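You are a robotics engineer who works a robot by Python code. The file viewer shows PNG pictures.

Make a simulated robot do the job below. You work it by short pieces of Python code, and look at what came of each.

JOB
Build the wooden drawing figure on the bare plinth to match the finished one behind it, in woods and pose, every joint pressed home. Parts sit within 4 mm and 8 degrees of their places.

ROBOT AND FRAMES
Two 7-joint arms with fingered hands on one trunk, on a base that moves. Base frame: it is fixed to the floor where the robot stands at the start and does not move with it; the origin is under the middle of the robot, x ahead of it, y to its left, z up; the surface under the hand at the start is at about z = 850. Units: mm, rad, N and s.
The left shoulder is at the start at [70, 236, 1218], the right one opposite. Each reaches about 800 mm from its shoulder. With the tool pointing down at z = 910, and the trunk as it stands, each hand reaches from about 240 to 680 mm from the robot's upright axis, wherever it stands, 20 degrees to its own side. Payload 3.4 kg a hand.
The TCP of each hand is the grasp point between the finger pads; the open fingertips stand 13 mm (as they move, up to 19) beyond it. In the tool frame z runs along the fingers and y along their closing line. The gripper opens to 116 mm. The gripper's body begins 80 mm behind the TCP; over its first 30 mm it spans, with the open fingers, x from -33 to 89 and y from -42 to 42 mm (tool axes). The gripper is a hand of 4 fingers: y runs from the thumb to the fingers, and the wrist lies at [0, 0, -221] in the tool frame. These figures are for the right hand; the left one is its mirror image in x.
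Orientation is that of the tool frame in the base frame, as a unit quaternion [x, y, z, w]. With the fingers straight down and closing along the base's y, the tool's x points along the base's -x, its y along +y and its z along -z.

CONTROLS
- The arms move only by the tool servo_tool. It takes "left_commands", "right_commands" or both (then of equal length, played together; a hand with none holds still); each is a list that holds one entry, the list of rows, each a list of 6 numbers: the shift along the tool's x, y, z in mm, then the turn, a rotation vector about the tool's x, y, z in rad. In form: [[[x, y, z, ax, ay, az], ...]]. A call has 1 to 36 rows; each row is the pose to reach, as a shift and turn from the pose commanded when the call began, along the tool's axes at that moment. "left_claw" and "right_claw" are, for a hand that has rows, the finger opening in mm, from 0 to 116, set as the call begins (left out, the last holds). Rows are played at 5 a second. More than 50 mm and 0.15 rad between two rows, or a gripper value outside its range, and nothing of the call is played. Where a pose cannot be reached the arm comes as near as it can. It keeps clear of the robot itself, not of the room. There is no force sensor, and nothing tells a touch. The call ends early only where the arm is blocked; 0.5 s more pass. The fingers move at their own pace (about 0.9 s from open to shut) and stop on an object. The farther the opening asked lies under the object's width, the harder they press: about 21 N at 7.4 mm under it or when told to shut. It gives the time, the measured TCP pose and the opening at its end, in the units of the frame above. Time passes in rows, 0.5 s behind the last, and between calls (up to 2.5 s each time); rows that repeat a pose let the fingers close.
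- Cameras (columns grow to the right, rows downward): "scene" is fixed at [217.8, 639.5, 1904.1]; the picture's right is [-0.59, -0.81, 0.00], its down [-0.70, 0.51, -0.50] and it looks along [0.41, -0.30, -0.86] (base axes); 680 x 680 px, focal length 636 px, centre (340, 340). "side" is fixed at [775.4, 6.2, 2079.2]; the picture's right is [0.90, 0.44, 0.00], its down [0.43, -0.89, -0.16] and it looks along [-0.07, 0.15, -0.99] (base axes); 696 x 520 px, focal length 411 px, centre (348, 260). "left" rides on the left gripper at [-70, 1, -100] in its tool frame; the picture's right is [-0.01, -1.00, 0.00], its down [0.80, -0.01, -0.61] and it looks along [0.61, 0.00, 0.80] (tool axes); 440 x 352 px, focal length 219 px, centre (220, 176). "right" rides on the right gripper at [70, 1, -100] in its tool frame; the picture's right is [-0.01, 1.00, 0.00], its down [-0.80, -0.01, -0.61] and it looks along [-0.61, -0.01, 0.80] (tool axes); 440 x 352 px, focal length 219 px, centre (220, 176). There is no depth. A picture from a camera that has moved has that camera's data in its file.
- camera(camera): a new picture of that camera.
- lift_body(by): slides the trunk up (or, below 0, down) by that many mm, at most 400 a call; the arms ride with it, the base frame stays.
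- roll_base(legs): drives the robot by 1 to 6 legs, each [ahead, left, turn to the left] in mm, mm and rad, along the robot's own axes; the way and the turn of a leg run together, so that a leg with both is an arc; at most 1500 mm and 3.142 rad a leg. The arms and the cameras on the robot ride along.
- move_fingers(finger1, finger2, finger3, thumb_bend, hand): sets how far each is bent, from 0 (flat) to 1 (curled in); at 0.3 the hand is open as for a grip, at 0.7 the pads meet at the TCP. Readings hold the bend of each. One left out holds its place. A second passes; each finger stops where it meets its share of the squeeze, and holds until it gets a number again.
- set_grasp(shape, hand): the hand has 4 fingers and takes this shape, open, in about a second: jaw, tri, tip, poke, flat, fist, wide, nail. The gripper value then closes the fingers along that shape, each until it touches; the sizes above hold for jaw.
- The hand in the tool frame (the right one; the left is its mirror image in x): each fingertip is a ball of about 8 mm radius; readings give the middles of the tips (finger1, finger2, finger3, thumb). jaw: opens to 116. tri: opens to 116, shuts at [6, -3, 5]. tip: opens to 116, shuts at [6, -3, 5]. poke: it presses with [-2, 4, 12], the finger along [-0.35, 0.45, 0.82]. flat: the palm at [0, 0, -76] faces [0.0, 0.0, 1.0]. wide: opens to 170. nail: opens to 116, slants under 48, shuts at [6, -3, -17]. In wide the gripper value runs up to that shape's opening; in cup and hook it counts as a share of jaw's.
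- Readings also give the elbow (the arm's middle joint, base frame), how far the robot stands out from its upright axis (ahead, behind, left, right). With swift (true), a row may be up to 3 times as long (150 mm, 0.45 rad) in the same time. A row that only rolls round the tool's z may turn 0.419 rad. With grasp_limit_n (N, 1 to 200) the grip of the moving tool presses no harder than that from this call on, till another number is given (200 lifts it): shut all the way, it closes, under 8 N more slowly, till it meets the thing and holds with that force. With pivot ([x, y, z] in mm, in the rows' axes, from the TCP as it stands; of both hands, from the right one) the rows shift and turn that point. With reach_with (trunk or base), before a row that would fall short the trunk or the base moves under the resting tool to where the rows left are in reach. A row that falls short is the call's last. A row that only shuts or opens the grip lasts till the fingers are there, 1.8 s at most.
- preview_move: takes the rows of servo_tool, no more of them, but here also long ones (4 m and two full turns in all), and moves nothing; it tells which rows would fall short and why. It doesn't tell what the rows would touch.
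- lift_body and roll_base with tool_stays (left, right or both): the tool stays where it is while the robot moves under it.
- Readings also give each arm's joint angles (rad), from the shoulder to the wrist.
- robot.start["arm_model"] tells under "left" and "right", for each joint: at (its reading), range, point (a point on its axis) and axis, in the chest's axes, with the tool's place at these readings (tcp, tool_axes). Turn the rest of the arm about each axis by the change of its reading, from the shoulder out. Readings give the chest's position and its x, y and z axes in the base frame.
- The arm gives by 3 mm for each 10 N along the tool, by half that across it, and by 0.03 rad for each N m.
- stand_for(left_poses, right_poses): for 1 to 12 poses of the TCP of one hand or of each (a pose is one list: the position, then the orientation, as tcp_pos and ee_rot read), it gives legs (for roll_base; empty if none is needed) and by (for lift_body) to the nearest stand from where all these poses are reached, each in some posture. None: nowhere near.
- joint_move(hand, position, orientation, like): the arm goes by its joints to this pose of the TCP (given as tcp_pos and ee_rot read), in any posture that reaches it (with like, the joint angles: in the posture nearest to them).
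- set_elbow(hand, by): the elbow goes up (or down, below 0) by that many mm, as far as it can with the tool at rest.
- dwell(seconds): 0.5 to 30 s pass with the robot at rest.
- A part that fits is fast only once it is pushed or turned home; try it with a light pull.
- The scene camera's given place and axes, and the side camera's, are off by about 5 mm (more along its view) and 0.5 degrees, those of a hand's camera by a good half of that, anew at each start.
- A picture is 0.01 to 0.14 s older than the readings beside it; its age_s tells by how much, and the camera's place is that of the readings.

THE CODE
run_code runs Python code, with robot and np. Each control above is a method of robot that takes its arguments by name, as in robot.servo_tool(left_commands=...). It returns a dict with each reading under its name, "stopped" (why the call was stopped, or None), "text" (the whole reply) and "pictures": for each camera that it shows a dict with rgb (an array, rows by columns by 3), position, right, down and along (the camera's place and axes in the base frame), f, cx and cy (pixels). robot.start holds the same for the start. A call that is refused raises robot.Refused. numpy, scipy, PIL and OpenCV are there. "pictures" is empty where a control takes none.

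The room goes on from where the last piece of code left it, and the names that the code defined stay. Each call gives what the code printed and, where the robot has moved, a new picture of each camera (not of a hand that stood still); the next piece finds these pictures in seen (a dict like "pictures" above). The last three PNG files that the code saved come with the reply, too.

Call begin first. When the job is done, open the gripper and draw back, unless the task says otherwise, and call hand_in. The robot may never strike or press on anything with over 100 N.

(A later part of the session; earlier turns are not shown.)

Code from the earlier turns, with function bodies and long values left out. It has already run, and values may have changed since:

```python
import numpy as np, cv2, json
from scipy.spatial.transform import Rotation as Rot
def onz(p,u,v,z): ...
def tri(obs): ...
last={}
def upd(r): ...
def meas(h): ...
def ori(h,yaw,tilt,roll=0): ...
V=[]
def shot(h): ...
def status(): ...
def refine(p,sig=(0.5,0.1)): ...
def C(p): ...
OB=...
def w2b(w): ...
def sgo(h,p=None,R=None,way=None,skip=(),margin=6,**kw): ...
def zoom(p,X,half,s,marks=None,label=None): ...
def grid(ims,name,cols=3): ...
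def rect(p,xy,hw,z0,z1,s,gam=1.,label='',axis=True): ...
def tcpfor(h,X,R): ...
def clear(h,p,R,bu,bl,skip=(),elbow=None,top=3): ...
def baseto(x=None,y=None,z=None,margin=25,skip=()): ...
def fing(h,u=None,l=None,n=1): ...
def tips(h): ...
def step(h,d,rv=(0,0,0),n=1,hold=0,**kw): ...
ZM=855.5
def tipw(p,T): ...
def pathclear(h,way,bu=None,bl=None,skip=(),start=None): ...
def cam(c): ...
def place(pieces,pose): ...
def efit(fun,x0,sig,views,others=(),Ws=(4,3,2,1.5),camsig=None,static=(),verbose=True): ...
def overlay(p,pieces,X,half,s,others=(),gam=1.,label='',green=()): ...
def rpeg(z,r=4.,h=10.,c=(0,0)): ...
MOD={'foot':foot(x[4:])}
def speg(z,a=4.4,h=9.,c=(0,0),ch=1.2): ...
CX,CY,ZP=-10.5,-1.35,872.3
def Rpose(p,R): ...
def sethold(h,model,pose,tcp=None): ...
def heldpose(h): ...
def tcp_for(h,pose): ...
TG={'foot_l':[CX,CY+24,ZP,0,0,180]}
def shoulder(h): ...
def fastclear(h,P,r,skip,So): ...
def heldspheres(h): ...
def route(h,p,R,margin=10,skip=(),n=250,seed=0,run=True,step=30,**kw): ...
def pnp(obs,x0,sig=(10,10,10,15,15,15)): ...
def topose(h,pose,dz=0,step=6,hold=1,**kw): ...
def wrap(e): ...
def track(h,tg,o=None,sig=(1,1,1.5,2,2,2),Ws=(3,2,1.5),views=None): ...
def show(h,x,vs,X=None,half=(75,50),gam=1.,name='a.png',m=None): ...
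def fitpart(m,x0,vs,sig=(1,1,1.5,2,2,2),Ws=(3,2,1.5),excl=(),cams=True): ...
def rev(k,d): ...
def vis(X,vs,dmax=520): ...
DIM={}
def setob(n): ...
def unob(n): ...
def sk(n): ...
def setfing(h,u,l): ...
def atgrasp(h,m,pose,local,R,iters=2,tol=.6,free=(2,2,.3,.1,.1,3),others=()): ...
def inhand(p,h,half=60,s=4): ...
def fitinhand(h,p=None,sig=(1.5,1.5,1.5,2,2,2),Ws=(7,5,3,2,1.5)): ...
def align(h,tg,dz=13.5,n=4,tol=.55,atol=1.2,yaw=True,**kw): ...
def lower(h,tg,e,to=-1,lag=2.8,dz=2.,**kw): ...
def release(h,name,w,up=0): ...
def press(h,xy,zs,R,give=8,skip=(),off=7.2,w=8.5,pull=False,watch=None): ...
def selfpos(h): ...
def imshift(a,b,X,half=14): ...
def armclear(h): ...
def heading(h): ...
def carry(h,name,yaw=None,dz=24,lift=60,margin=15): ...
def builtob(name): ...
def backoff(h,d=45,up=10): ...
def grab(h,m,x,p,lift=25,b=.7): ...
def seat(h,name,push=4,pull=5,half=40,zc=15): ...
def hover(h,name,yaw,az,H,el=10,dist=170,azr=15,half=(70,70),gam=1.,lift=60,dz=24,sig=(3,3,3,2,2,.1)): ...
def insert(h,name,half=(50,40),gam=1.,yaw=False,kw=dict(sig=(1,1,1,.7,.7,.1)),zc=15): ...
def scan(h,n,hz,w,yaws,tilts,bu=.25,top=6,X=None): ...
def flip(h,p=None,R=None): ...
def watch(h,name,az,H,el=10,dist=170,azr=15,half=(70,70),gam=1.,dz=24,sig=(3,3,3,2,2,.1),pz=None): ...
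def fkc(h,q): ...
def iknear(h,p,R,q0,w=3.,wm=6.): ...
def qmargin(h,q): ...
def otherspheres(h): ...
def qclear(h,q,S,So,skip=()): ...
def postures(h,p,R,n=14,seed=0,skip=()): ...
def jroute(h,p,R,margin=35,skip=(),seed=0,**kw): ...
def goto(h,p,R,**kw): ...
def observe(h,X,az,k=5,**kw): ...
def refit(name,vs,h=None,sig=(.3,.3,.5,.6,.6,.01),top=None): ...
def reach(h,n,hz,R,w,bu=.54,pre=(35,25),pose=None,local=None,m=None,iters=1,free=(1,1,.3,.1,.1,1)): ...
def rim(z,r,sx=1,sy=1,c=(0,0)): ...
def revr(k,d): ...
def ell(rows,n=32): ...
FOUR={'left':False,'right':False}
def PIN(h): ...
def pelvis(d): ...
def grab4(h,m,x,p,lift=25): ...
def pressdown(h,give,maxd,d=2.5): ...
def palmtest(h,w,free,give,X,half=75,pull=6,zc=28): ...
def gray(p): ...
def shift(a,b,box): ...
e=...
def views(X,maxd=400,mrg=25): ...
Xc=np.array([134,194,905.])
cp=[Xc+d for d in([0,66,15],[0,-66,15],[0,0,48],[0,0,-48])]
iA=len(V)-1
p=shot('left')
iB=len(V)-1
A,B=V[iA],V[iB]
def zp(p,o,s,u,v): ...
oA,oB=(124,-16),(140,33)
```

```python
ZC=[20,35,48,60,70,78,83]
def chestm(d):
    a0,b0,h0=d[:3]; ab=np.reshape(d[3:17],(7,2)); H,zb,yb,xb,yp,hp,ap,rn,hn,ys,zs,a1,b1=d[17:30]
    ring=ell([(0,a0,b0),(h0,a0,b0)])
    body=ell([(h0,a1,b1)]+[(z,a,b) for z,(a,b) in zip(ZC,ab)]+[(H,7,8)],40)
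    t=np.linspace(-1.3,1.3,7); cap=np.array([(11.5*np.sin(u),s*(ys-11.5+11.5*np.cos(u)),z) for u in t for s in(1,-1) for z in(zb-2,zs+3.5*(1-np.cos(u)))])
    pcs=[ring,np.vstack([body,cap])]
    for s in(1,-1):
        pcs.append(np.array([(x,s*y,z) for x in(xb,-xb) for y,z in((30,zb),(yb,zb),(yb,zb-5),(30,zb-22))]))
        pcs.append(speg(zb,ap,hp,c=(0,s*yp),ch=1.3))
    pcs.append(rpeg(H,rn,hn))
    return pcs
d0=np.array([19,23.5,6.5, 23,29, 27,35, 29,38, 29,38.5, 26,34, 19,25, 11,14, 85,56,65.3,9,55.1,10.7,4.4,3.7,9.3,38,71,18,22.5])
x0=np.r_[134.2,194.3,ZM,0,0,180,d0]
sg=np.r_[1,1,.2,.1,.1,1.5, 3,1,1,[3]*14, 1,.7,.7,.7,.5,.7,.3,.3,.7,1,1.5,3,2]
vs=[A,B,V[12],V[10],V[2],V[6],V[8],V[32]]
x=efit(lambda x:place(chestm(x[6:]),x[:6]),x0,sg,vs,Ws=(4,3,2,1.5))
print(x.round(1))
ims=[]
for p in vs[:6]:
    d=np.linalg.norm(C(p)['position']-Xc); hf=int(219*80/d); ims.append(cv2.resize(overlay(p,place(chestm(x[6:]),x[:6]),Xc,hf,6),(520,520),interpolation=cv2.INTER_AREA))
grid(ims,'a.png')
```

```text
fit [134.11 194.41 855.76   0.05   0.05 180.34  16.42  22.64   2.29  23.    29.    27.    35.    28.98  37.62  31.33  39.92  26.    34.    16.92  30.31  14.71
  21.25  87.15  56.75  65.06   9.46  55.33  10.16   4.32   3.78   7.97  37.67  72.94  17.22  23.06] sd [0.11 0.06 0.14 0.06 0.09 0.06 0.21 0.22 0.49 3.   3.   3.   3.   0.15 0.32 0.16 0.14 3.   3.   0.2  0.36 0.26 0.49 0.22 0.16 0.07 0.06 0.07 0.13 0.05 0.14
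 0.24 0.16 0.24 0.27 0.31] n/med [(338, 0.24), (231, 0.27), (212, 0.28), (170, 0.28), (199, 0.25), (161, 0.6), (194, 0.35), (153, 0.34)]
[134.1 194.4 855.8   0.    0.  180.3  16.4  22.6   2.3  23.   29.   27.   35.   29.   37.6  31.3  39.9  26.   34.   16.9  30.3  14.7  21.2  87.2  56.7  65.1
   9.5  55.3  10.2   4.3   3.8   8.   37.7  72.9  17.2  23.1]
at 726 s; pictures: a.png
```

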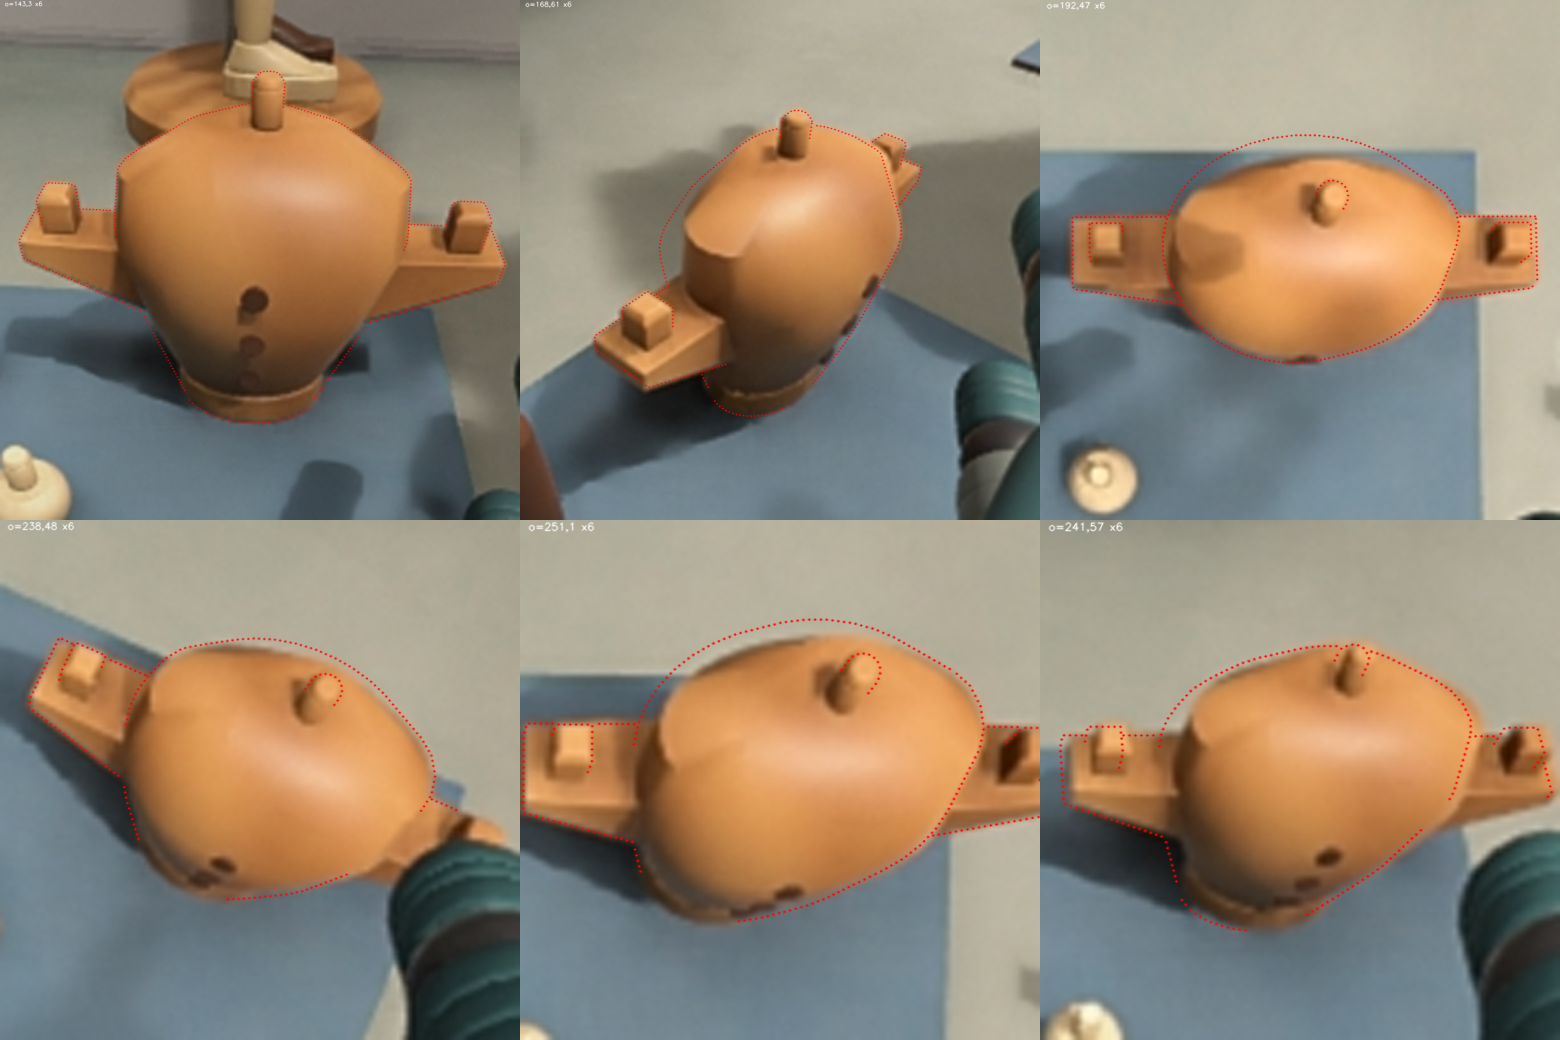

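```python
ZC=[20,35,48,58,68,76,82]
def ell2(rows,n=40):
    t=(np.arange(n)+.5)*2*np.pi/n
    return np.vstack([np.stack([(f-k)/2+(f+k)/2*np.cos(t),b*np.sin(t),z+0*t],1) for z,f,k,b in rows])
def chestm(d):
    f0,k0,b0,h0=d[:4]; ab=np.reshape(d[4:25],(7,3)); H,zb,yb,xb,yp,hp,ap,rn,hn,ys,zs=d[25:36]
    ring=ell2([(0,f0,k0,b0),(h0,f0,k0,b0)])
    body=ell2([(h0,f0-.8,k0-.8,b0-.8)]+[(z,*a) for z,a in zip(ZC,ab)]+[(H,7,7,8)],40)
    t=np.linspace(-1.3,1.3,7); cap=np.array([(11.5*np.sin(u),s*(ys-11.5+11.5*np.cos(u)),z) for u in t for s in(1,-1) for z in(zb-2,zs+3.5*(1-np.cos(u)))])
    pcs=[ring,np.vstack([body,cap])]
    for s in(1,-1):
        pcs.append(np.array([(x,s*y,z) for x in(xb,-xb) for y,z in((30,zb),(yb,zb),(yb,zb-5),(30,zb-22))]))
        pcs.append(speg(zb,ap,hp,c=(0,s*yp),ch=1.3))
    pcs.append(rpeg(H,rn,hn))
    return pcs
d0=np.array([16.5,16.5,22.5,7.5, 21.5,18,27.5, 26,20,33.5, 29,21,37, 29.5,21,37.5, 26.5,19.5,35, 20,16,28, 13,11,17, 85,56.7,65.1,9.4,55.3,10.2,4.3,3.8,9.7,37.7,72.5])
x0=np.r_[134.1,194.4,ZM+.3,0,0,180.3,d0]
sg=np.r_[.5,.5,.1,.1,.1,1, 1.5,1.5,.7,.5,[1.5]*21, .3,.5,.5,.5,.5,.7,.3,.3,.7,1,1.5]
vs=[A,B,V[12],V[10],V[2],V[8],V[32]]
x=efit(lambda x:place(chestm(x[6:]),x[:6]),x0,sg,vs,Ws=(4,3,2,1.5),verbose=False)
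print(x.round(1))
ims=[]
for p in vs[:5]+[V[32]]:
    d=np.linalg.norm(C(p)['position']-Xc); hf=int(219*80/d); ims.append(cv2.resize(overlay(p,place(chestm(x[6:]),x[:6]),Xc,hf,6),(520,520),interpolation=cv2.INTER_AREA))
grid(ims,'a.png')
Xr=np.array([379,205,1180.]); vv=views(Xr,600); print(vv)
```

```text
[134.4 194.4 856.1   0.    0.  180.3  16.9  18.3  23.3   7.9  22.1  18.3  27.   24.9  18.4  32.7  28.9  21.1  36.5  31.   20.1  39.1  26.5  18.7  37.8  19.3
  18.3  29.8  14.8  14.4  22.4  85.7  56.3  65.1   9.5  55.4  10.2   4.3   3.9   8.9  36.7  73.2]
[(20, 394, -21, 31), (21, 408, 48, 28), (22, 384, -13, 60), (23, 371, 75, 63), (24, 343, 68, 44), (25, 297, 64, 28), (26, 286, 62, 10)]
at 726 s; pictures: a.png
```

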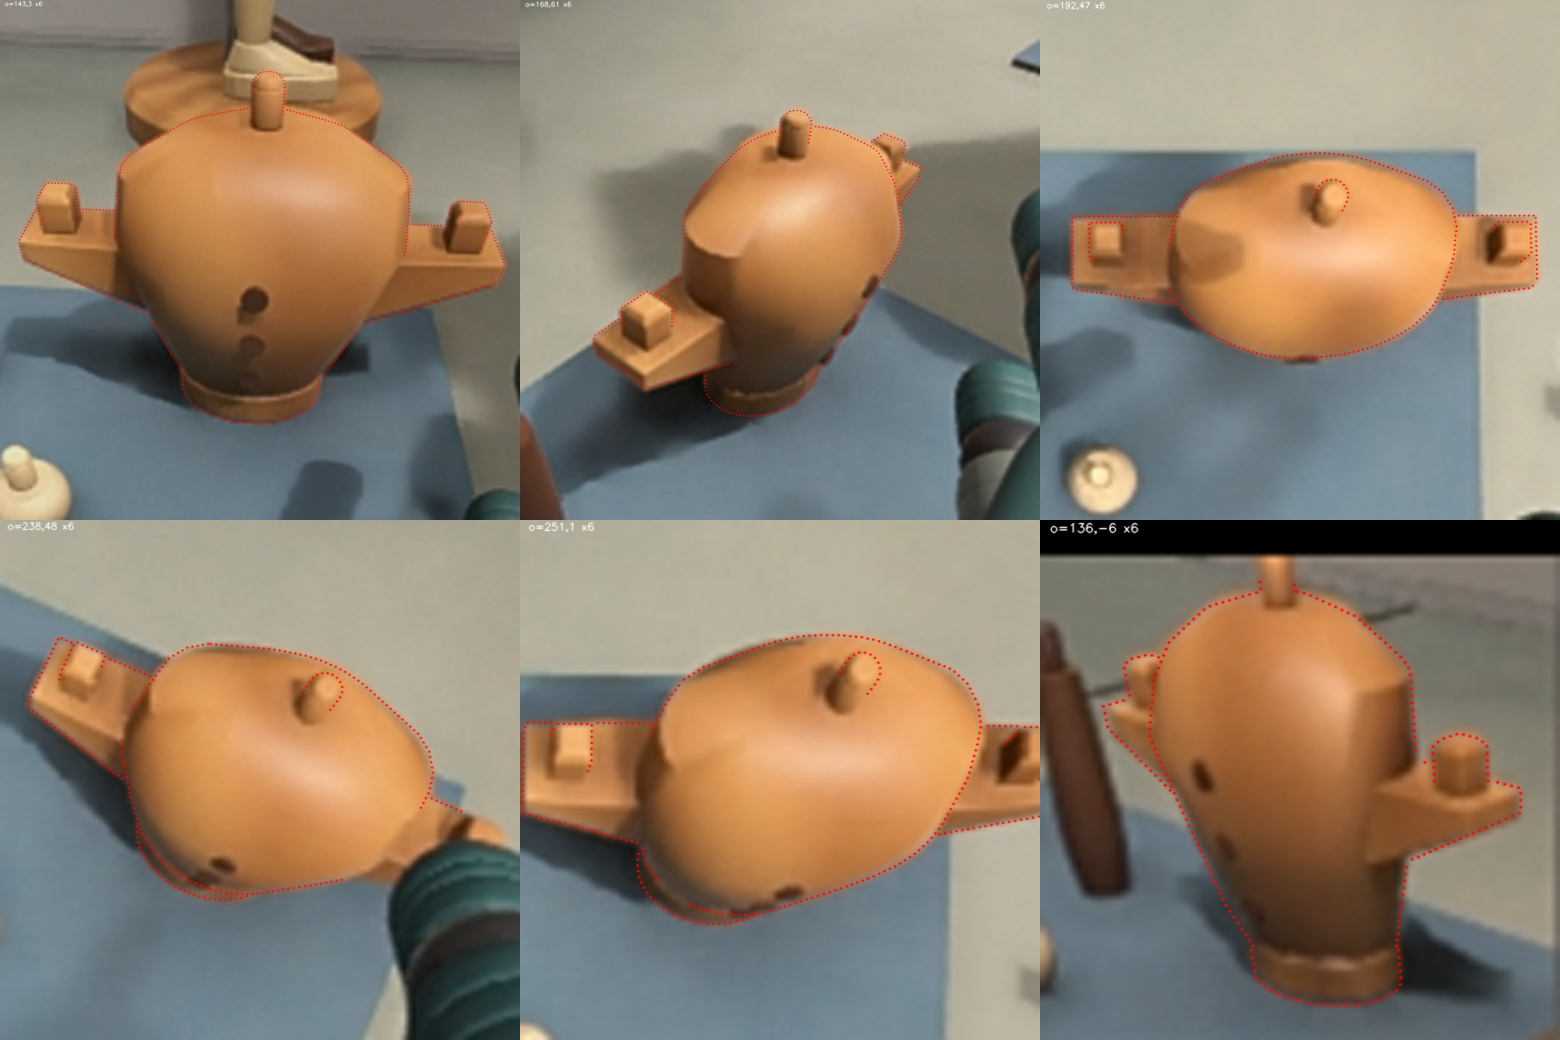

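```python
DIM['chest']=x[6:].copy(); MOD['chest']=chestm(DIM['chest'])+[ell2([(7.8,16.9,18.3,23.3),(7.95,16.9,18.3,23.3)])]; PCH=x[:6].copy(); PCH[2]=ZM+.4
TG['chest']=[CX-.1,CY,1135.1,0,0,180]
print({k:last[k] for k in last if 'stand' in k or 'out' in k})
print([k for k in last.keys()])
def lean(R,deg,about=(0,1,0)): return Rot.from_rotvec(np.radians(deg)*np.array(about,float)).as_matrix()@R
LOC=np.array([4.5,0,52.])
for yw in(-90,90):
    R=lean(ori('left',yw,0),-13); print(yw,R[:,2].round(2))
    for ps in(PCH,TG['chest']):
        G=place([LOC[None]],np.array(ps,float))[0][0]; p=G-R@[0,0,4.7]
        print(G.round(),'wrist dist',np.linalg.norm(p-221*R[:,2]-shoulder('left')).round(), clear('left',p,R,.4,.4,skip=('chest','chest2')))
        print(postures('left',p+[-35,0,0],R,skip=('chest','chest2'))[:3])
print(robot.start['arm_model']['left'])
```

```text
{"left joints allow a turn about the tool's z of": [5.76, -0.349], 'stands out': [724.0, 263.0, 487.0, 433.0], "right joints allow a turn about the tool's z of": [0.349, -5.585], 'right hand out of reach, approached as far as the arm can': 'row 1'}
['stopped', 'text', 'time_s', 'left_tcp_pos', 'left_ee_rot', 'left_width', 'left_shape', 'left_bend', 'left_fingertips', 'left_joint angles', 'left_elbow', 'right_tcp_pos', 'right_ee_rot', 'right_width', 'right_shape', 'right_bend', 'right_fingertips', 'right_joint angles', 'right_elbow', "left joints allow a turn about the tool's z of", 'trunk travel left (down, up)', 'robot x, y, heading', 'stands out', 'chest position', 'chest axes', "right joints allow a turn about the tool's z of", 'right hand out of reach, approached as far as the arm can']
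-90 [ 0.22  0.   -0.97]
[130. 194. 908.] wrist dist 587.0 [(31.4, 'elbow_l'), (31.5, 'elbow_l_peg'), (32.4, 'table')]
[(np.float64(0.6989443528442125), array([ 1.09,  0.31, -1.09,  0.82,  0.93, -1.27,  0.44]), np.float64(29.24917174577115), array([-240.5 ,  295.33, 1171.2 ])), (np.float64(0.694161392833352), array([ 1.12,  0.32, -1.17,  0.82,  1.  , -1.25,  0.46]), np.float64(29.259451717147158), array([-238.38,  298.3 , 1177.57])), (np.float64(0.672483234600656), array([ 1.05,  0.28, -0.97,  0.82,  0.83, -1.3 ,  0.41]), np.float64(29.257281416411956), array([-243.32,  290.4 , 1162.99]))]
[ -15.   -1. 1187.] wrist dist 499.0 [(47.8, 'B_waist'), (53.1, 'B_pelvis_peg'), (60.6, 'B_pelvis')]
[(np.float64(0.48907232701586667), array([ 2.04,  0.23, -1.76,  1.46,  1.82, -1.47,  1.2 ]), np.float64(-13.710780244502605), array([-238.21,  270.81, 1401.42])), (np.float64(0.4867177127209292), array([ 2.03,  0.23, -1.76,  1.46,  1.81, -1.47,  1.2 ]), np.float64(-13.711928977097102), array([-237.91,  270.94, 1400.76])), (np.float64(0.4839102674061251), array([ 2.03,  0.23, -1.75,  1.46,  1.81, -1.47,  1.2 ]), np.float64(-13.71112879955615), array([-237.56,  271.1 , 1399.97]))]
90 [ 0.22  0.   -0.97]
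[130. 194. 908.] wrist dist 587.0 [(31.4, 'elbow_l'), (31.5, 'elbow_l_peg'), (32.4, 'table')]
[(np.float64(0.6749756124993816), array([ 1.22,  0.35, -1.41,  0.82, -1.95,  1.17,  0.5 ]), np.float64(29.25710259277389), array([-232.5 ,  303.48, 1196.1 ])), (np.float64(0.6613152254627488), array([ 1.29,  0.35, -1.58,  0.82, -1.81,  1.11,  0.52]), np.float64(29.259976854478396), array([-228.44,  304.43, 1209.61])), (np.float64(0.6489321743079823), array([ 1.35,  0.35, -1.74,  0.82, -1.68,  1.06,  0.53]), np.float64(29.262921946349365), array([-224.92,  303.35, 1221.88]))]
[ -15.   -1. 1187.] wrist dist 499.0 [(47.8, 'B_waist'), (53.1, 'B_pelvis_peg'), (60.6, 'B_pelvis')]
[(np.float64(0.49717554531205105), array([ 2.05,  0.22, -1.77,  1.46, -1.31,  1.46,  1.2 ]), np.float64(10.877632246117166), array([-239.25,  270.44, 1403.68])), (np.float64(0.4945067914133867), array([ 2.04,  0.22, -1.77,  1.46, -1.32,  1.46,  1.2 ]), np.float64(10.877618520076858), array([-238.91,  270.6 , 1402.94])), (np.float64(0.48577716008548577), array([ 2.03,  0.23, -1.75,  1.46,  1.81, -1.47, -1.94]), np.float64(10.877301079820036), array([-237.81,  271.1 , 1400.5 ]))]
{'at': [0.08988, 2.12407, 0.41713, 1.88548, -0.86586, 1.81462, -1.07024], 'range': [[-1.15192, 2.96706], [-0.40143, 2.56563], [-2.56563, 2.56563], [0.03491, 2.51327], [-2.86234, 2.86234], [-2.00713, 2.00713], [-3.00197, 3.00197]], 'point': [[67.3, 167.7, 0.4], [67.3, 234.6, 0.5], [63.3, 304.3, 43.5], [79.2, 461.0, 156.2], [168.3, 437.0, 197.9], [343.9, 340.8, 248.2], [344.1, 340.9, 193.2]], 'axis': [[0.0, -1.0, -0.0012], [0.9958, -0.0001, 0.092], [0.0483, -0.8502, -0.5243], [0.4749, 0.4813, -0.7368], [-0.8505, 0.466, -0.2438], [0.4799, 0.8773, 0.0029], [-0.0035, -0.0015, 1.0]], 'slides': [False, False, False, False, False, False, False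], 'tcp': [344.6, 341.2, 26.8], 'tool_axes': [[-1.0, 0.0, -0.0035], [0.0, 1.0, 0.0015], [0.0035, 0.0015, -1.0]]}
at 726 s; pictures: none, as the robot has not moved
```

```python
h='left'
step(h,(-40,0,120),n=4)
baseto(-515,0)
FOUR[h]=True; fing(h,w2b(78),w2b(78))
RC=lean(ori('left',-90,0),-13); G=place([LOC[None]],PCH)[0][0]
goto(h,tcpfor(h,G,RC)-RC[:,2]*85,RC,margin=20,hold=1)
status(); print(armclear(h))
p=cam(h); print(refine(p),p['extra'])
x=efit(lambda x:place(MOD['chest'],x),PCH,[2,2,.3,.1,.1,1],[p],Ws=(5,3,2,1.5))
grid([overlay(p,place(MOD['chest'],x),G,110,4)],'a.png')
```

```text
straight: left hand would fall short: row 5, 6, 7, 8 (row 5: joint 3, 7 at its end (1 is at the shoulder); sho
jm [ 1.64  0.61 -1.61  1.32  1.48 -1.42  0.72] -> [1.518, 0.609, -1.395, 1.328, 1.347, -1.527, 0.702]
base [-515.24   -0.19] 0.2 chest z 1278.5
left [110.04 195.03 993.6 ] q [1.354, 0.546, -1.429, 1.201, 1.248, -1.34, 0.661] elbow [-202.  354. 1228.] w 79.4
right [ -34.83 -134.29 1214.9 ] q [1.897, 0.604, -1.51, 1.571, 1.84, -1.812, 2.632] elbow [-219. -368. 1357.] w 102.9
[(39.2, 'chest'), (62.0, 'chest2'), (94.5, 'elbow_l_peg')]
68 [ 0.89 -0.75  0.82 -0.02 -0.09 -0.15]
fit [133.92 194.41 856.22   0.07   0.03 180.46] sd [0.11 0.12 0.18 0.09 0.1  0.08] n/med [(311, 0.27)]
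at 736 s; pictures: scene, right, left, side, a.png
```

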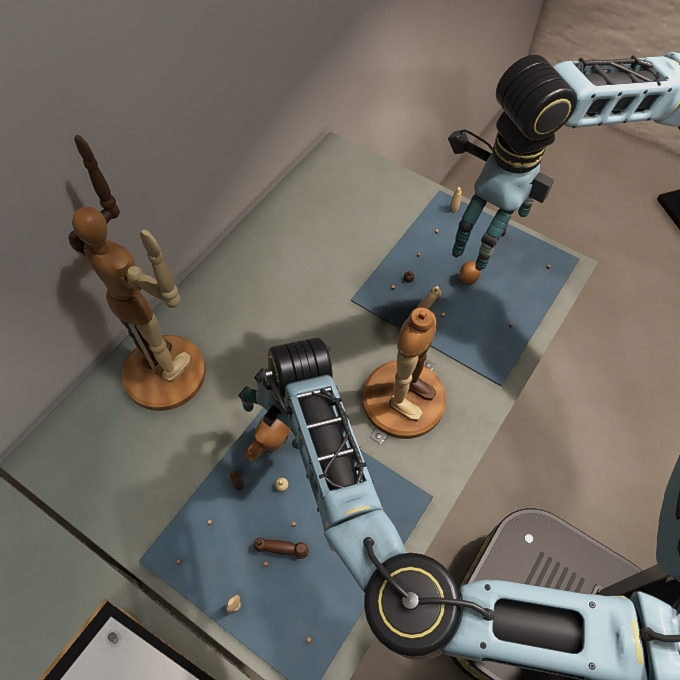

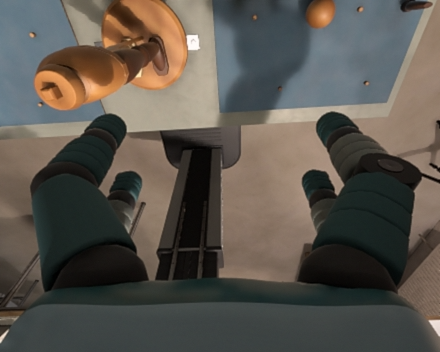

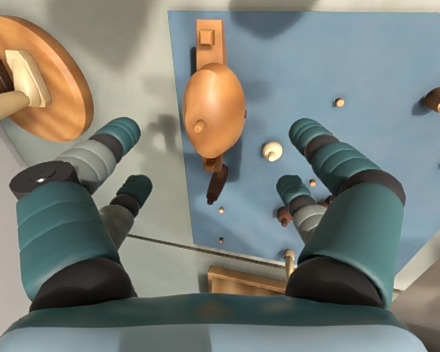

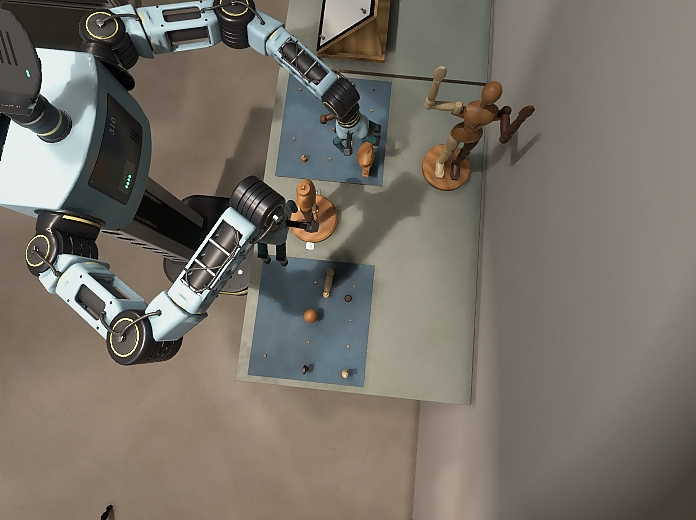

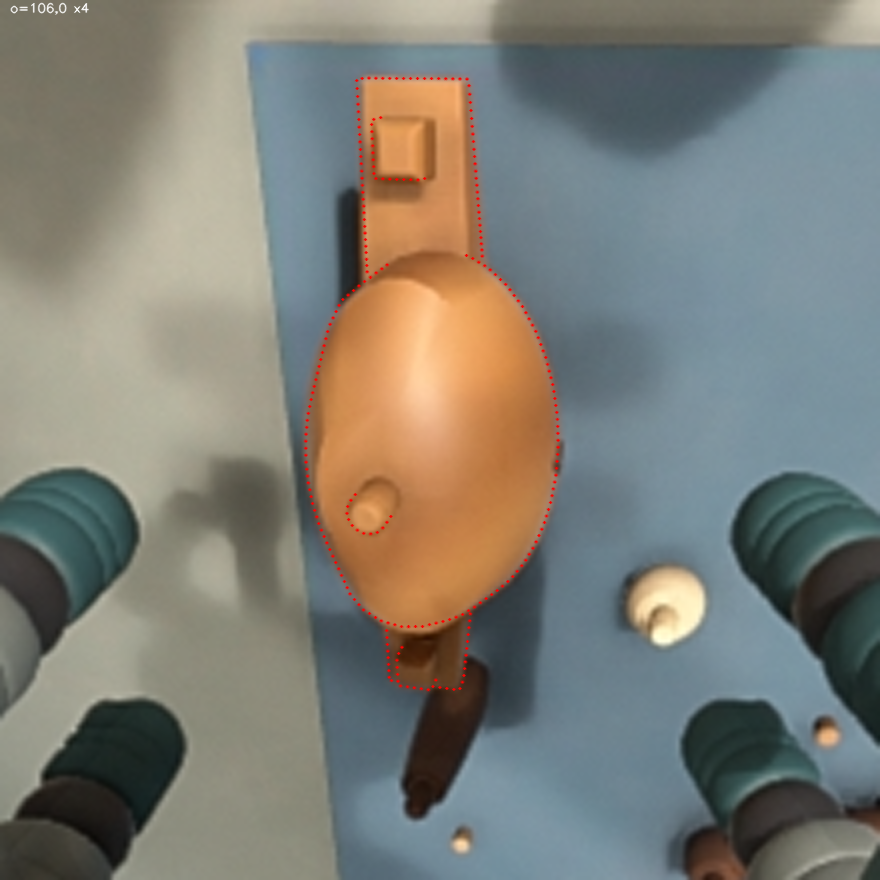

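```python
PCH=x.copy(); G=place([LOC[None]],PCH)[0][0]
route(h,tcpfor(h,G,RC)+[0,0,1],RC,skip=('chest','chest2'),step=12,hold=1,margin=6)
x,p=atgrasp(h,'chest',PCH,LOC,RC,iters=2,free=(1,1,.3,.1,.1,1),tol=.9)
print(armclear(h),tipw(p,tips(h)).round(1))
grid([overlay(p,place(MOD['chest'],x),G+[0,-10,20],170,2.5)],'a.png')
```

```text
n 23 extra [-0.2 -0.9 -0.7  0.1 -0.   0. ] part [132.71 194.39 857.98   0.14   0.19 180.48] to go [-0.37  1.35 -0.59]
n 21 extra [-0.4 -0.2  0.2  0.1 -0.1 -0.1] part [133.26 194.7  856.68   0.07   0.14 180.4 ] to go [-2.05 -0.16 -0.86]
n 20 extra [-0.4  0.4 -0.6 -0.2  0.   0. ] part [133.79 195.25 856.29   0.08   0.09 180.39] to go [ 1.32 -1.19 -2.16]
[(0.9, 'chest'), (18.6, 'chest2'), (31.4, 'elbow_l_peg')] [[173.9 177.1 920.6]
 [173.9 215.6 921.5]
 [ 82.  216.  901. ]
 [ 81.8 177.7 900.9]]
at 739 s; pictures: scene, left, side, a.png
```

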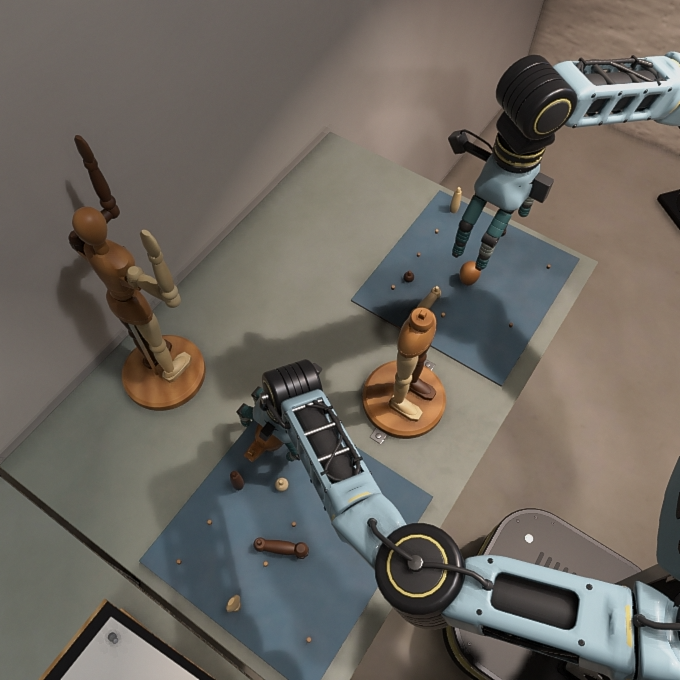

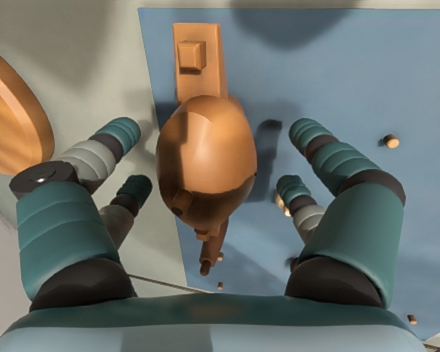

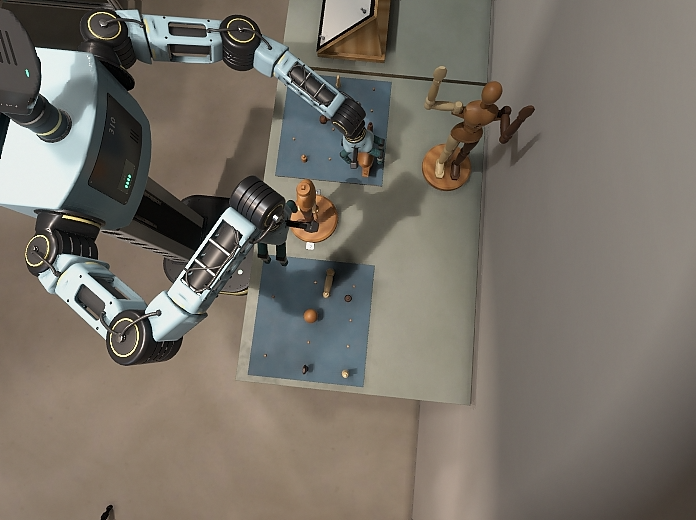

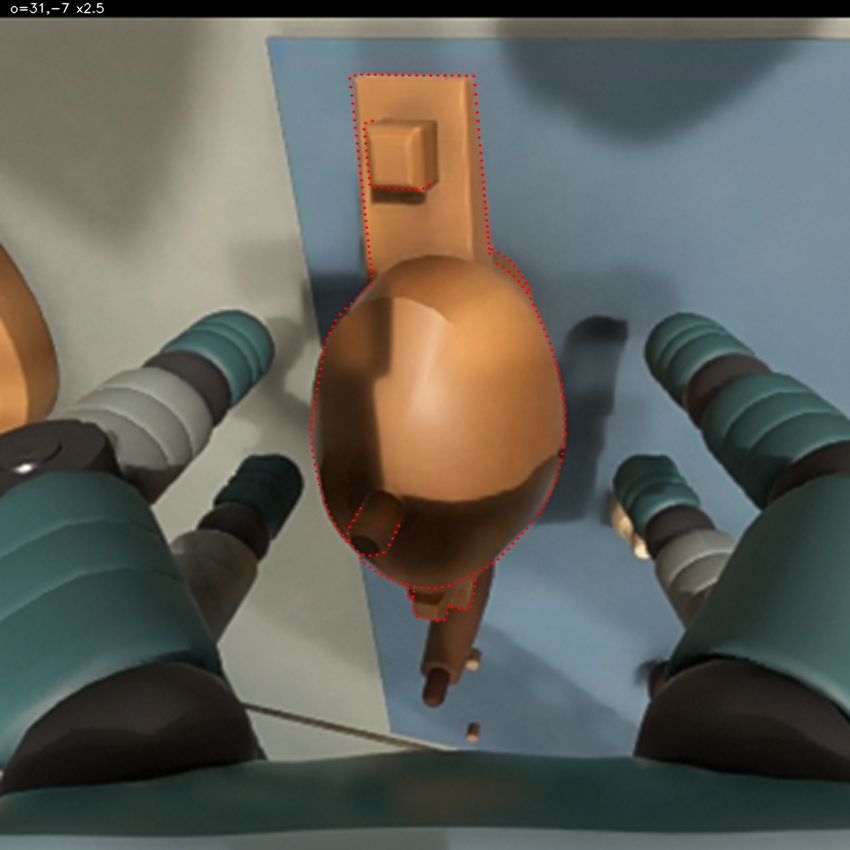

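```python
step(h,(1.2,-1.4,-2),hold=1)
p=cam(h); refine(p); x=efit(lambda x:place(MOD['chest'],x),x,[1,1,.3,.1,.1,1],[p],Ws=(3,2,1.5))
grab4(h,'chest',x,p,lift=30)
p=fitinhand(h); print(heldpose(h))
grid([overlay(p,place(MOD['chest'],heldpose(h)),G+[0,-10,50],170,2.5)],'a.png')
```

```text
fit [133.51 194.42 856.36   0.15   0.08 180.43] sd [0.08 0.08 0.09 0.07 0.08 0.06] n/med [(437, 0.37)]
closed [-18.8  32.6   8.7  18.8  32.9   8.3  19.  -22.1   8.1 -19.3 -19.2   8.3] [0.52, 0.52, 0.59, 0.67]
lifted [-18.5  33.6   8.   19.4  33.9   8.3  19.  -22.1   8.1 -18.8 -18.3   9. ]
fit [ 137.28  192.82  889.28   -3.18   -4.15 -182.77] sd [0.41 0.21 0.16 0.18 0.38 0.1 ] n/med [(157, 0.41)]
in-hand change [ 4.53 -1.74  2.1  -3.25 -4.16 -3.03]
[137.28 192.82 889.28  -3.18  -4.15 177.23]
at 744 s; pictures: scene, left, side, a.png
```

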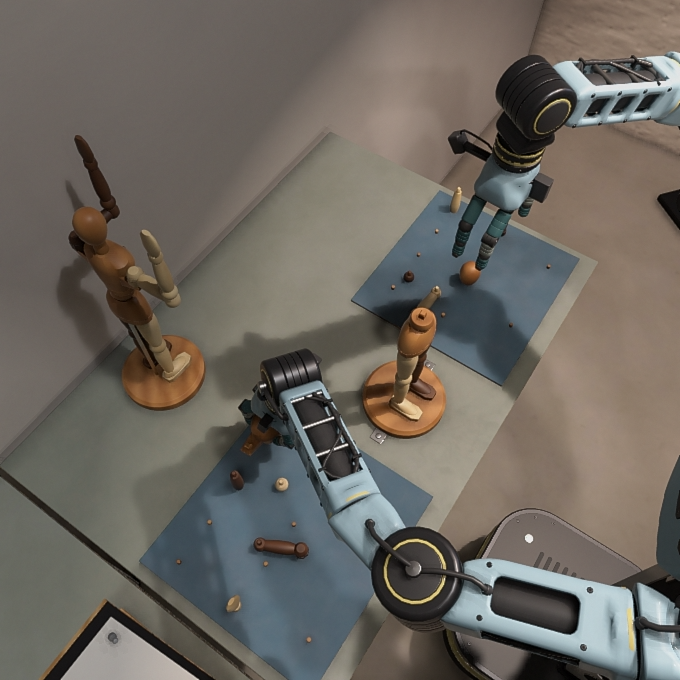

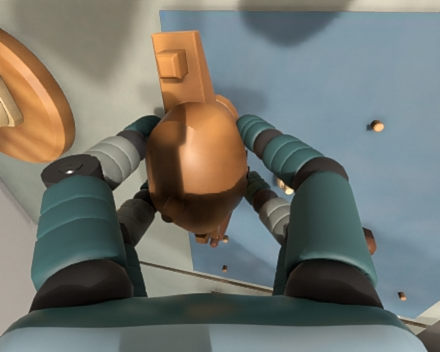

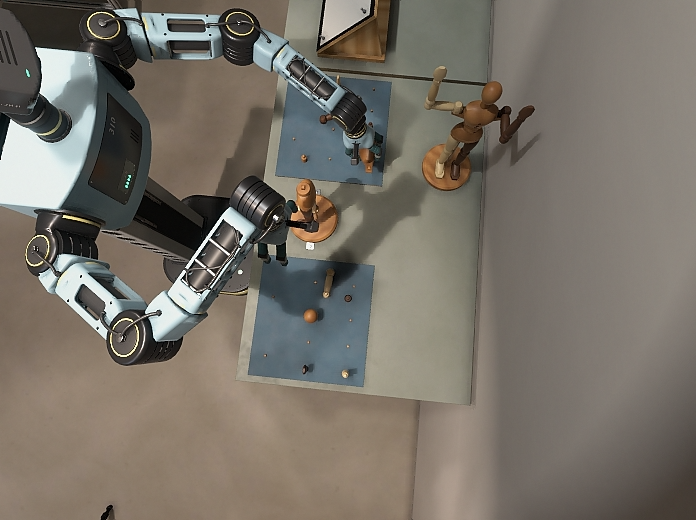

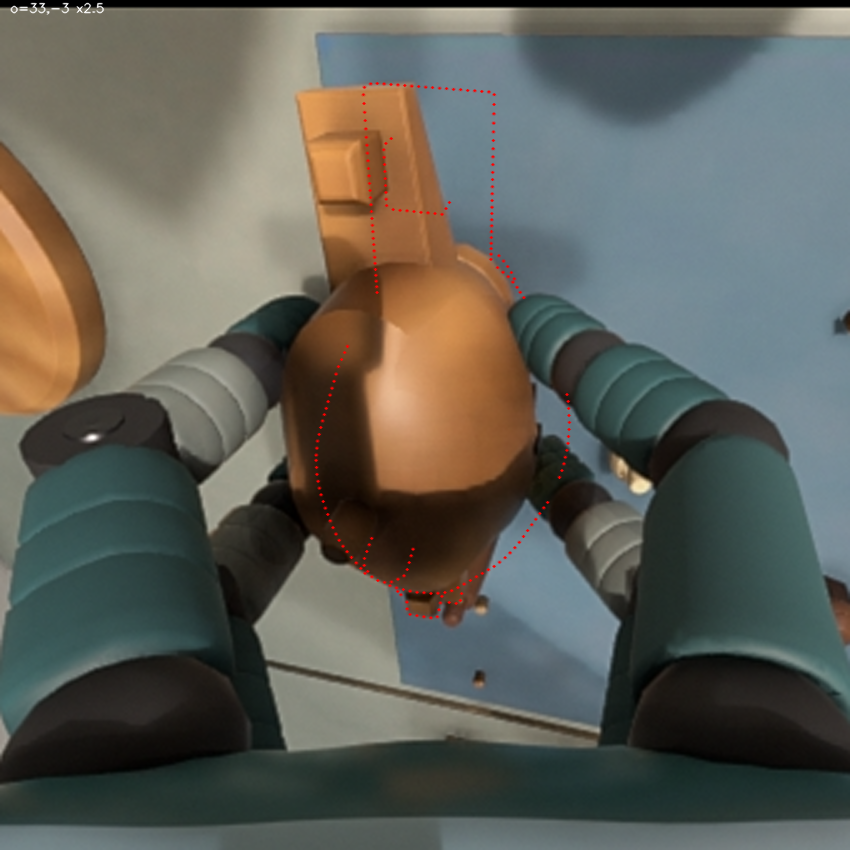

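```python
o=(33,-3); s=2.5
obs=[(p,o,s,(-9.5,65.1,56.3),298,93),(p,o,s,(9.5,65.1,56.3),404,87),(p,o,s,(0,55.4,66.5),331,168),(p,o,s,(0,0,94.6),341,545),(p,o,s,(0,-55.4,66.5),420,603)]
x=pnp(obs,[139,194,886,0,0,185],sig=(5,5,4,5,5,8))
x=efit(lambda x:place(MOD['chest'],x),x,[2,2,2,3,3,3],[p],Ws=(6,4,3,2,1.5)); sethold(h,'chest',x,p['tcp'])
grid([overlay(p,place(MOD['chest'],x),G+[0,-10,50],170,2.5)],'a.png')
```

```text
pnp [140.5  195.16 885.21  -1.19  -0.52 184.04] res px [-1.7 -0.   0.1 -0.3  1.9  1.  -0.3 -0.3  0.1  0.2]
fit [138.69 194.44 887.38  -1.75   0.82 183.81] sd [0.12 0.1  0.09 0.09 0.12 0.07] n/med [(353, 0.3)]
at 744 s; pictures: a.png
```

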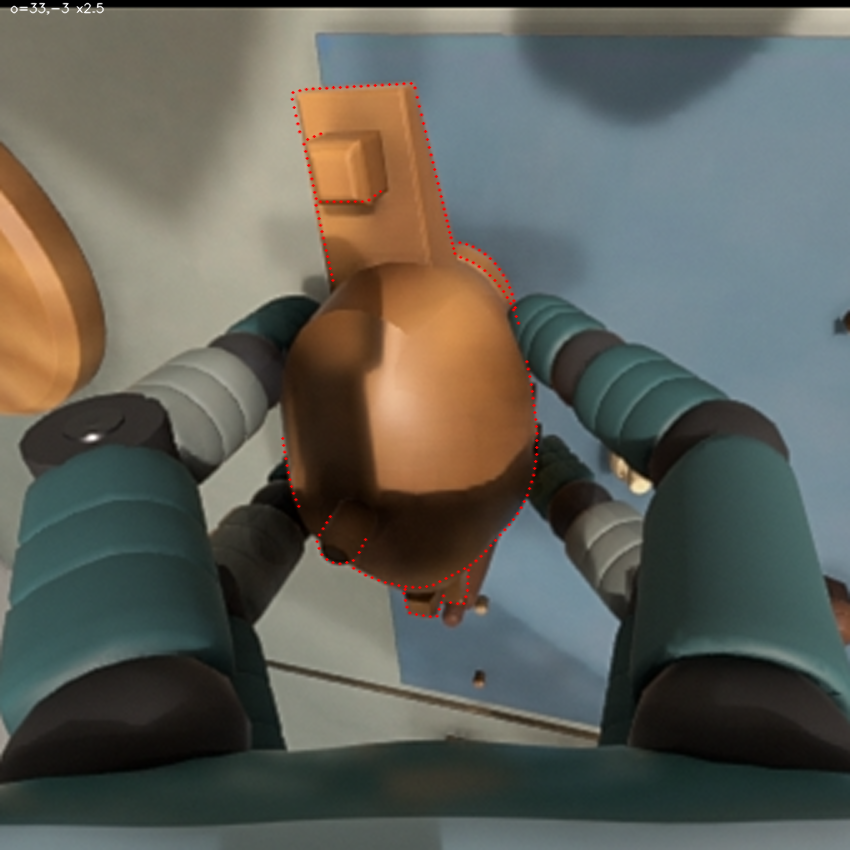

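```python
for k in('chest','chest2'): OB.pop(k,None)
step('right',(-30,-110,-60),n=4)
step(h,(0,0,110),n=5)
baseto(-515,0,1370)
pT,RTt=tcp_for(h,np.add(TG['chest'],[0,0,26,0,0,0])); print(pT, meas(h)[0])
p0,R0=meas(h)
way=[(np.array([p0[0]-40,p0[1]-10,pT[2]+25]),RTt),(pT+[0,0,20],RTt),(pT,RTt)]
print(pathclear(h,way))
sgo(h,way=way,step=25,hold=1)
status(); print(heldpose(h),tips(h).ravel())
```

```text
[ -22.62   -3.11 1214.9 ] [ 128.79  194.8  1145.3 ]
[(57.9, 'B_waist'), (59.6, 'B_pelvis_peg'), (63.8, 'refarm')]
base [-515.24   -0.19] 0.2 chest z 1373.3
left [ -23.32   -2.68 1217.  ] q [1.585, 0.265, -1.408, 1.611, 1.346, -1.691, 1.239] elbow [-177.  280. 1379.] w 36.8
right [ -63.1  -244.99 1249.8 ] q [1.799, 1.009, -1.536, 1.861, 1.751, -1.751, 2.494] elbow [-282. -452. 1414.] w 102.9
[ -11.28   -0.88 1163.21    0.03   -0.02 -179.94] [-18.5  33.6   8.   19.4  33.9   8.3  19.  -22.1   8.1 -18.8 -18.3   9. ]
at 754 s; pictures: scene, right, left, side
```

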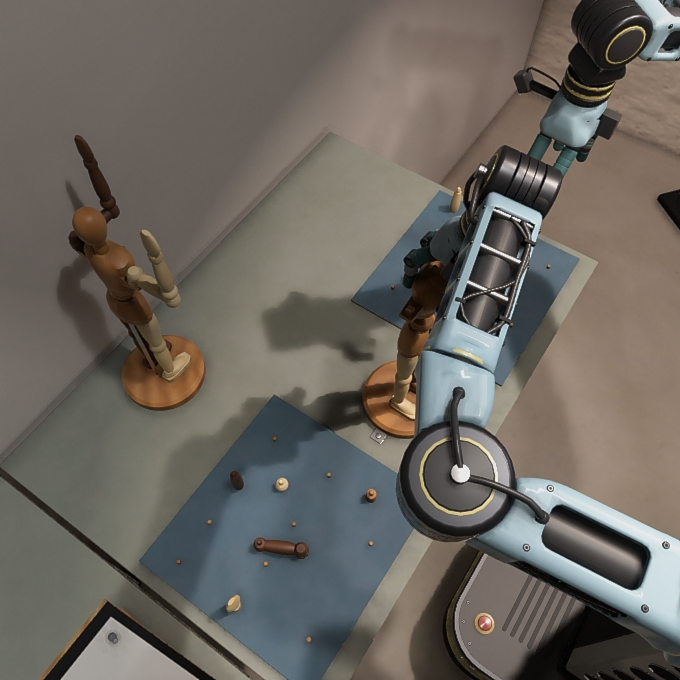

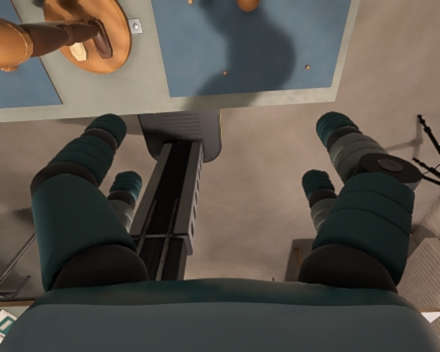

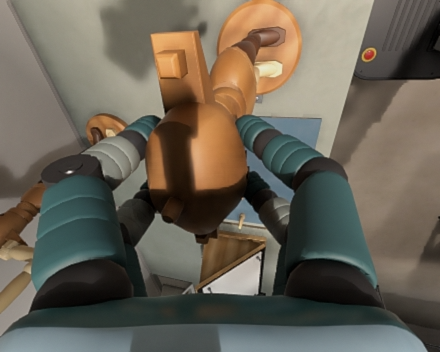

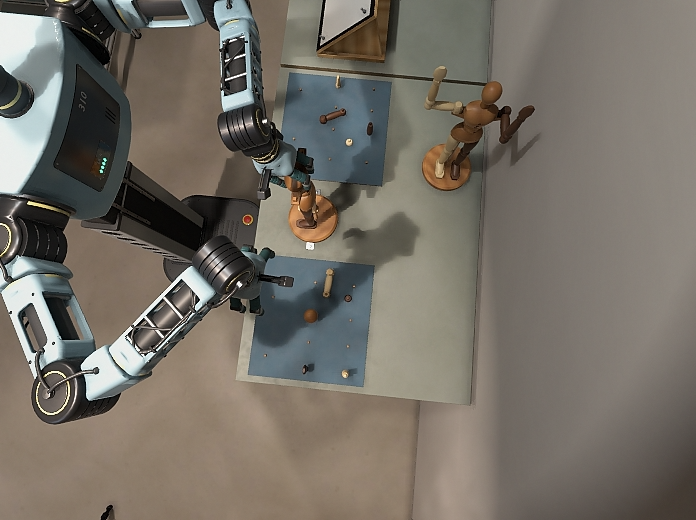

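```python
OB['B_chest']=((CX-4,CY,1165),(CX-4,CY,1215),38); OB['B_brk']=((CX,CY-58,1190),(CX,CY+58,1190),16); OB['tmp']=((CX,CY-58,1218),(CX,CY+58,1218),16)
upd(robot.set_grasp(shape='jaw',hand='right'))
X=np.array(TG['chest'][:3])
observe('right',X+[0,0,20],28,el=3,dist=165,azr=14,pts=[X+[0,0,z] for z in(-25,0,30,70)]+[X+[0,-65,85],X+[0,65,85]])
status()
x,e,vs=track(h,TG['chest'],sig=(2,2,2,2,2,2),Ws=(7,5,3,2,1.5)); print(e,[v['extra'] for v in vs])
show(h,x,vs,X+[0,0,35],half=(110,110))
```

```text
skip [ 15.   4. 172.  -3.  13.] right hand would fall short: row 14 (row 14: the arm would meet the robot's body
  skip [ 14.   4. 184.   3.  -4.] right hand would fall short: row 15 (row 15: the arm would meet the robot's body
  skip [ 14.   3. 200.  12.   3.] right hand would fall short: row 10, 11, 12, 13, 14, 15, 16, 17, 18, 19, 20, 21,
  skip [ 15.   4. 172.  -3.  13.] no joint route
  skip [ 14.   4. 184.   3.  -4.] no joint route
  skip [ 14.   3. 200.  12.   3.] no joint route
Traceback (most recent call last):
  File "code125", line 5, in <module>
    observe('right',X+[0,0,20],28,el=3,dist=165,azr=14,pts=[X+[0,0,z] for z in(-25,0,30,70)]+[X+[0,-65,85],X+[0,65,85]])
    ~~~~~~~^^^^^^^^^^^^^^^^^^^^^^^^^^^^^^^^^^^^^^^^^^^^^^^^^^^^^^^^^^^^^^^^^^^^^^^^^^^^^^^^^^^^^^^^^^^^^^^^^^^^^^^^^^^^^
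Short: no view
at 755 s; pictures: scene, right, side
```

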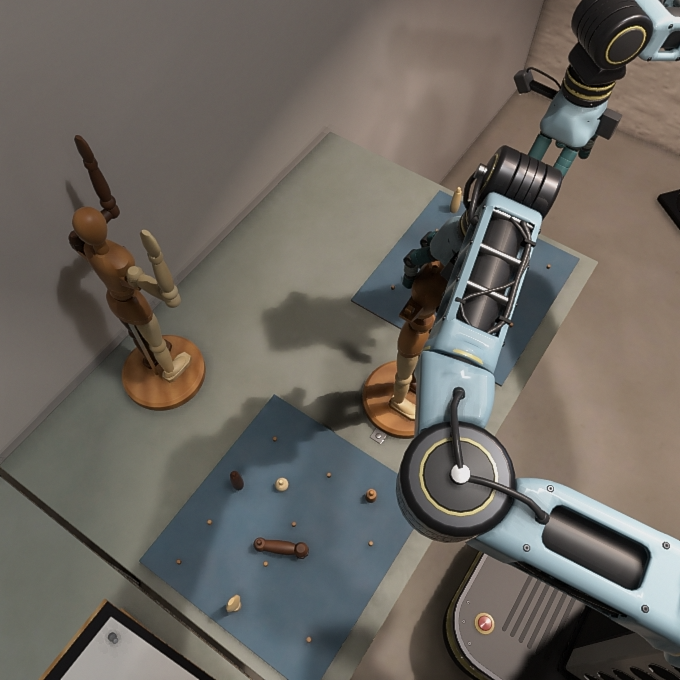

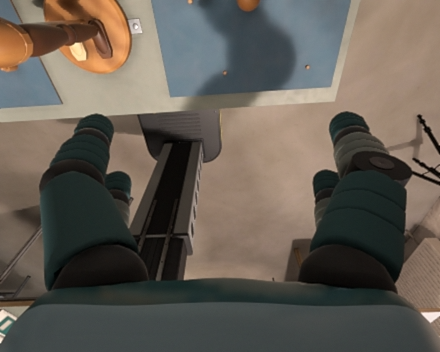

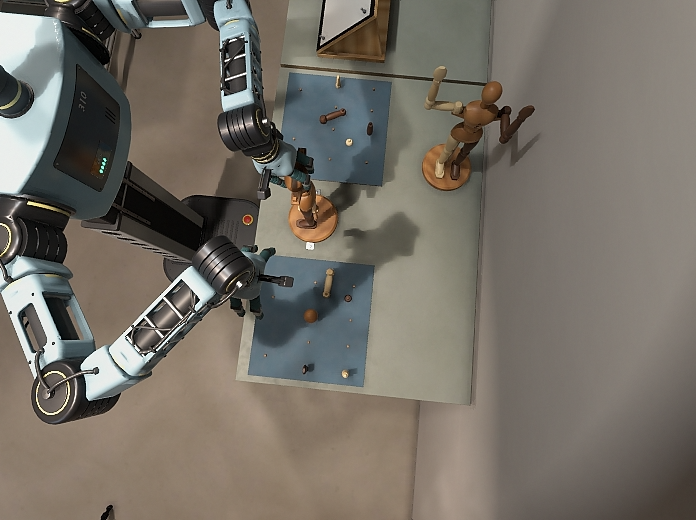

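```python
observe('right',X+[0,0,20],52,el=3,dist=165,azr=10,pts=[X+[0,0,z] for z in(-25,0,30,70)]+[X+[0,-65,85]])
status()
x,e,vs=track(h,TG['chest'],sig=(2,2,2,2,2,2),Ws=(7,5,3,2,1.5)); print(e,[v['extra'] for v in vs])
show(h,x,vs,X+[0,0,35],half=(110,110))
```

```text
view [ 55.   3. 167.  -2.  14.]
base [-515.24   -0.19] 0.2 chest z 1372.9
left [ -24.03   -2.86 1215.5 ] q [1.592, 0.269, -1.417, 1.609, 1.353, -1.682, 1.237] elbow [-177.  281. 1385.] w 36.5
right [ -34.96  -41.66 1134.2 ] q [-0.044, 0.417, -0.466, 1.689, -0.384, 0.649, 2.36] elbow [-434. -338. 1117.] w 115.9
[-0.82  0.45 26.68  0.2  -1.01 -0.11] [array([-0.5 , -0.65,  0.22, -0.05, -0.17,  0.03]), array([-0.12,  1.49,  1.24,  0.05,  0.05, -0.23])]
at 761 s; pictures: scene, right, side, a.png
```

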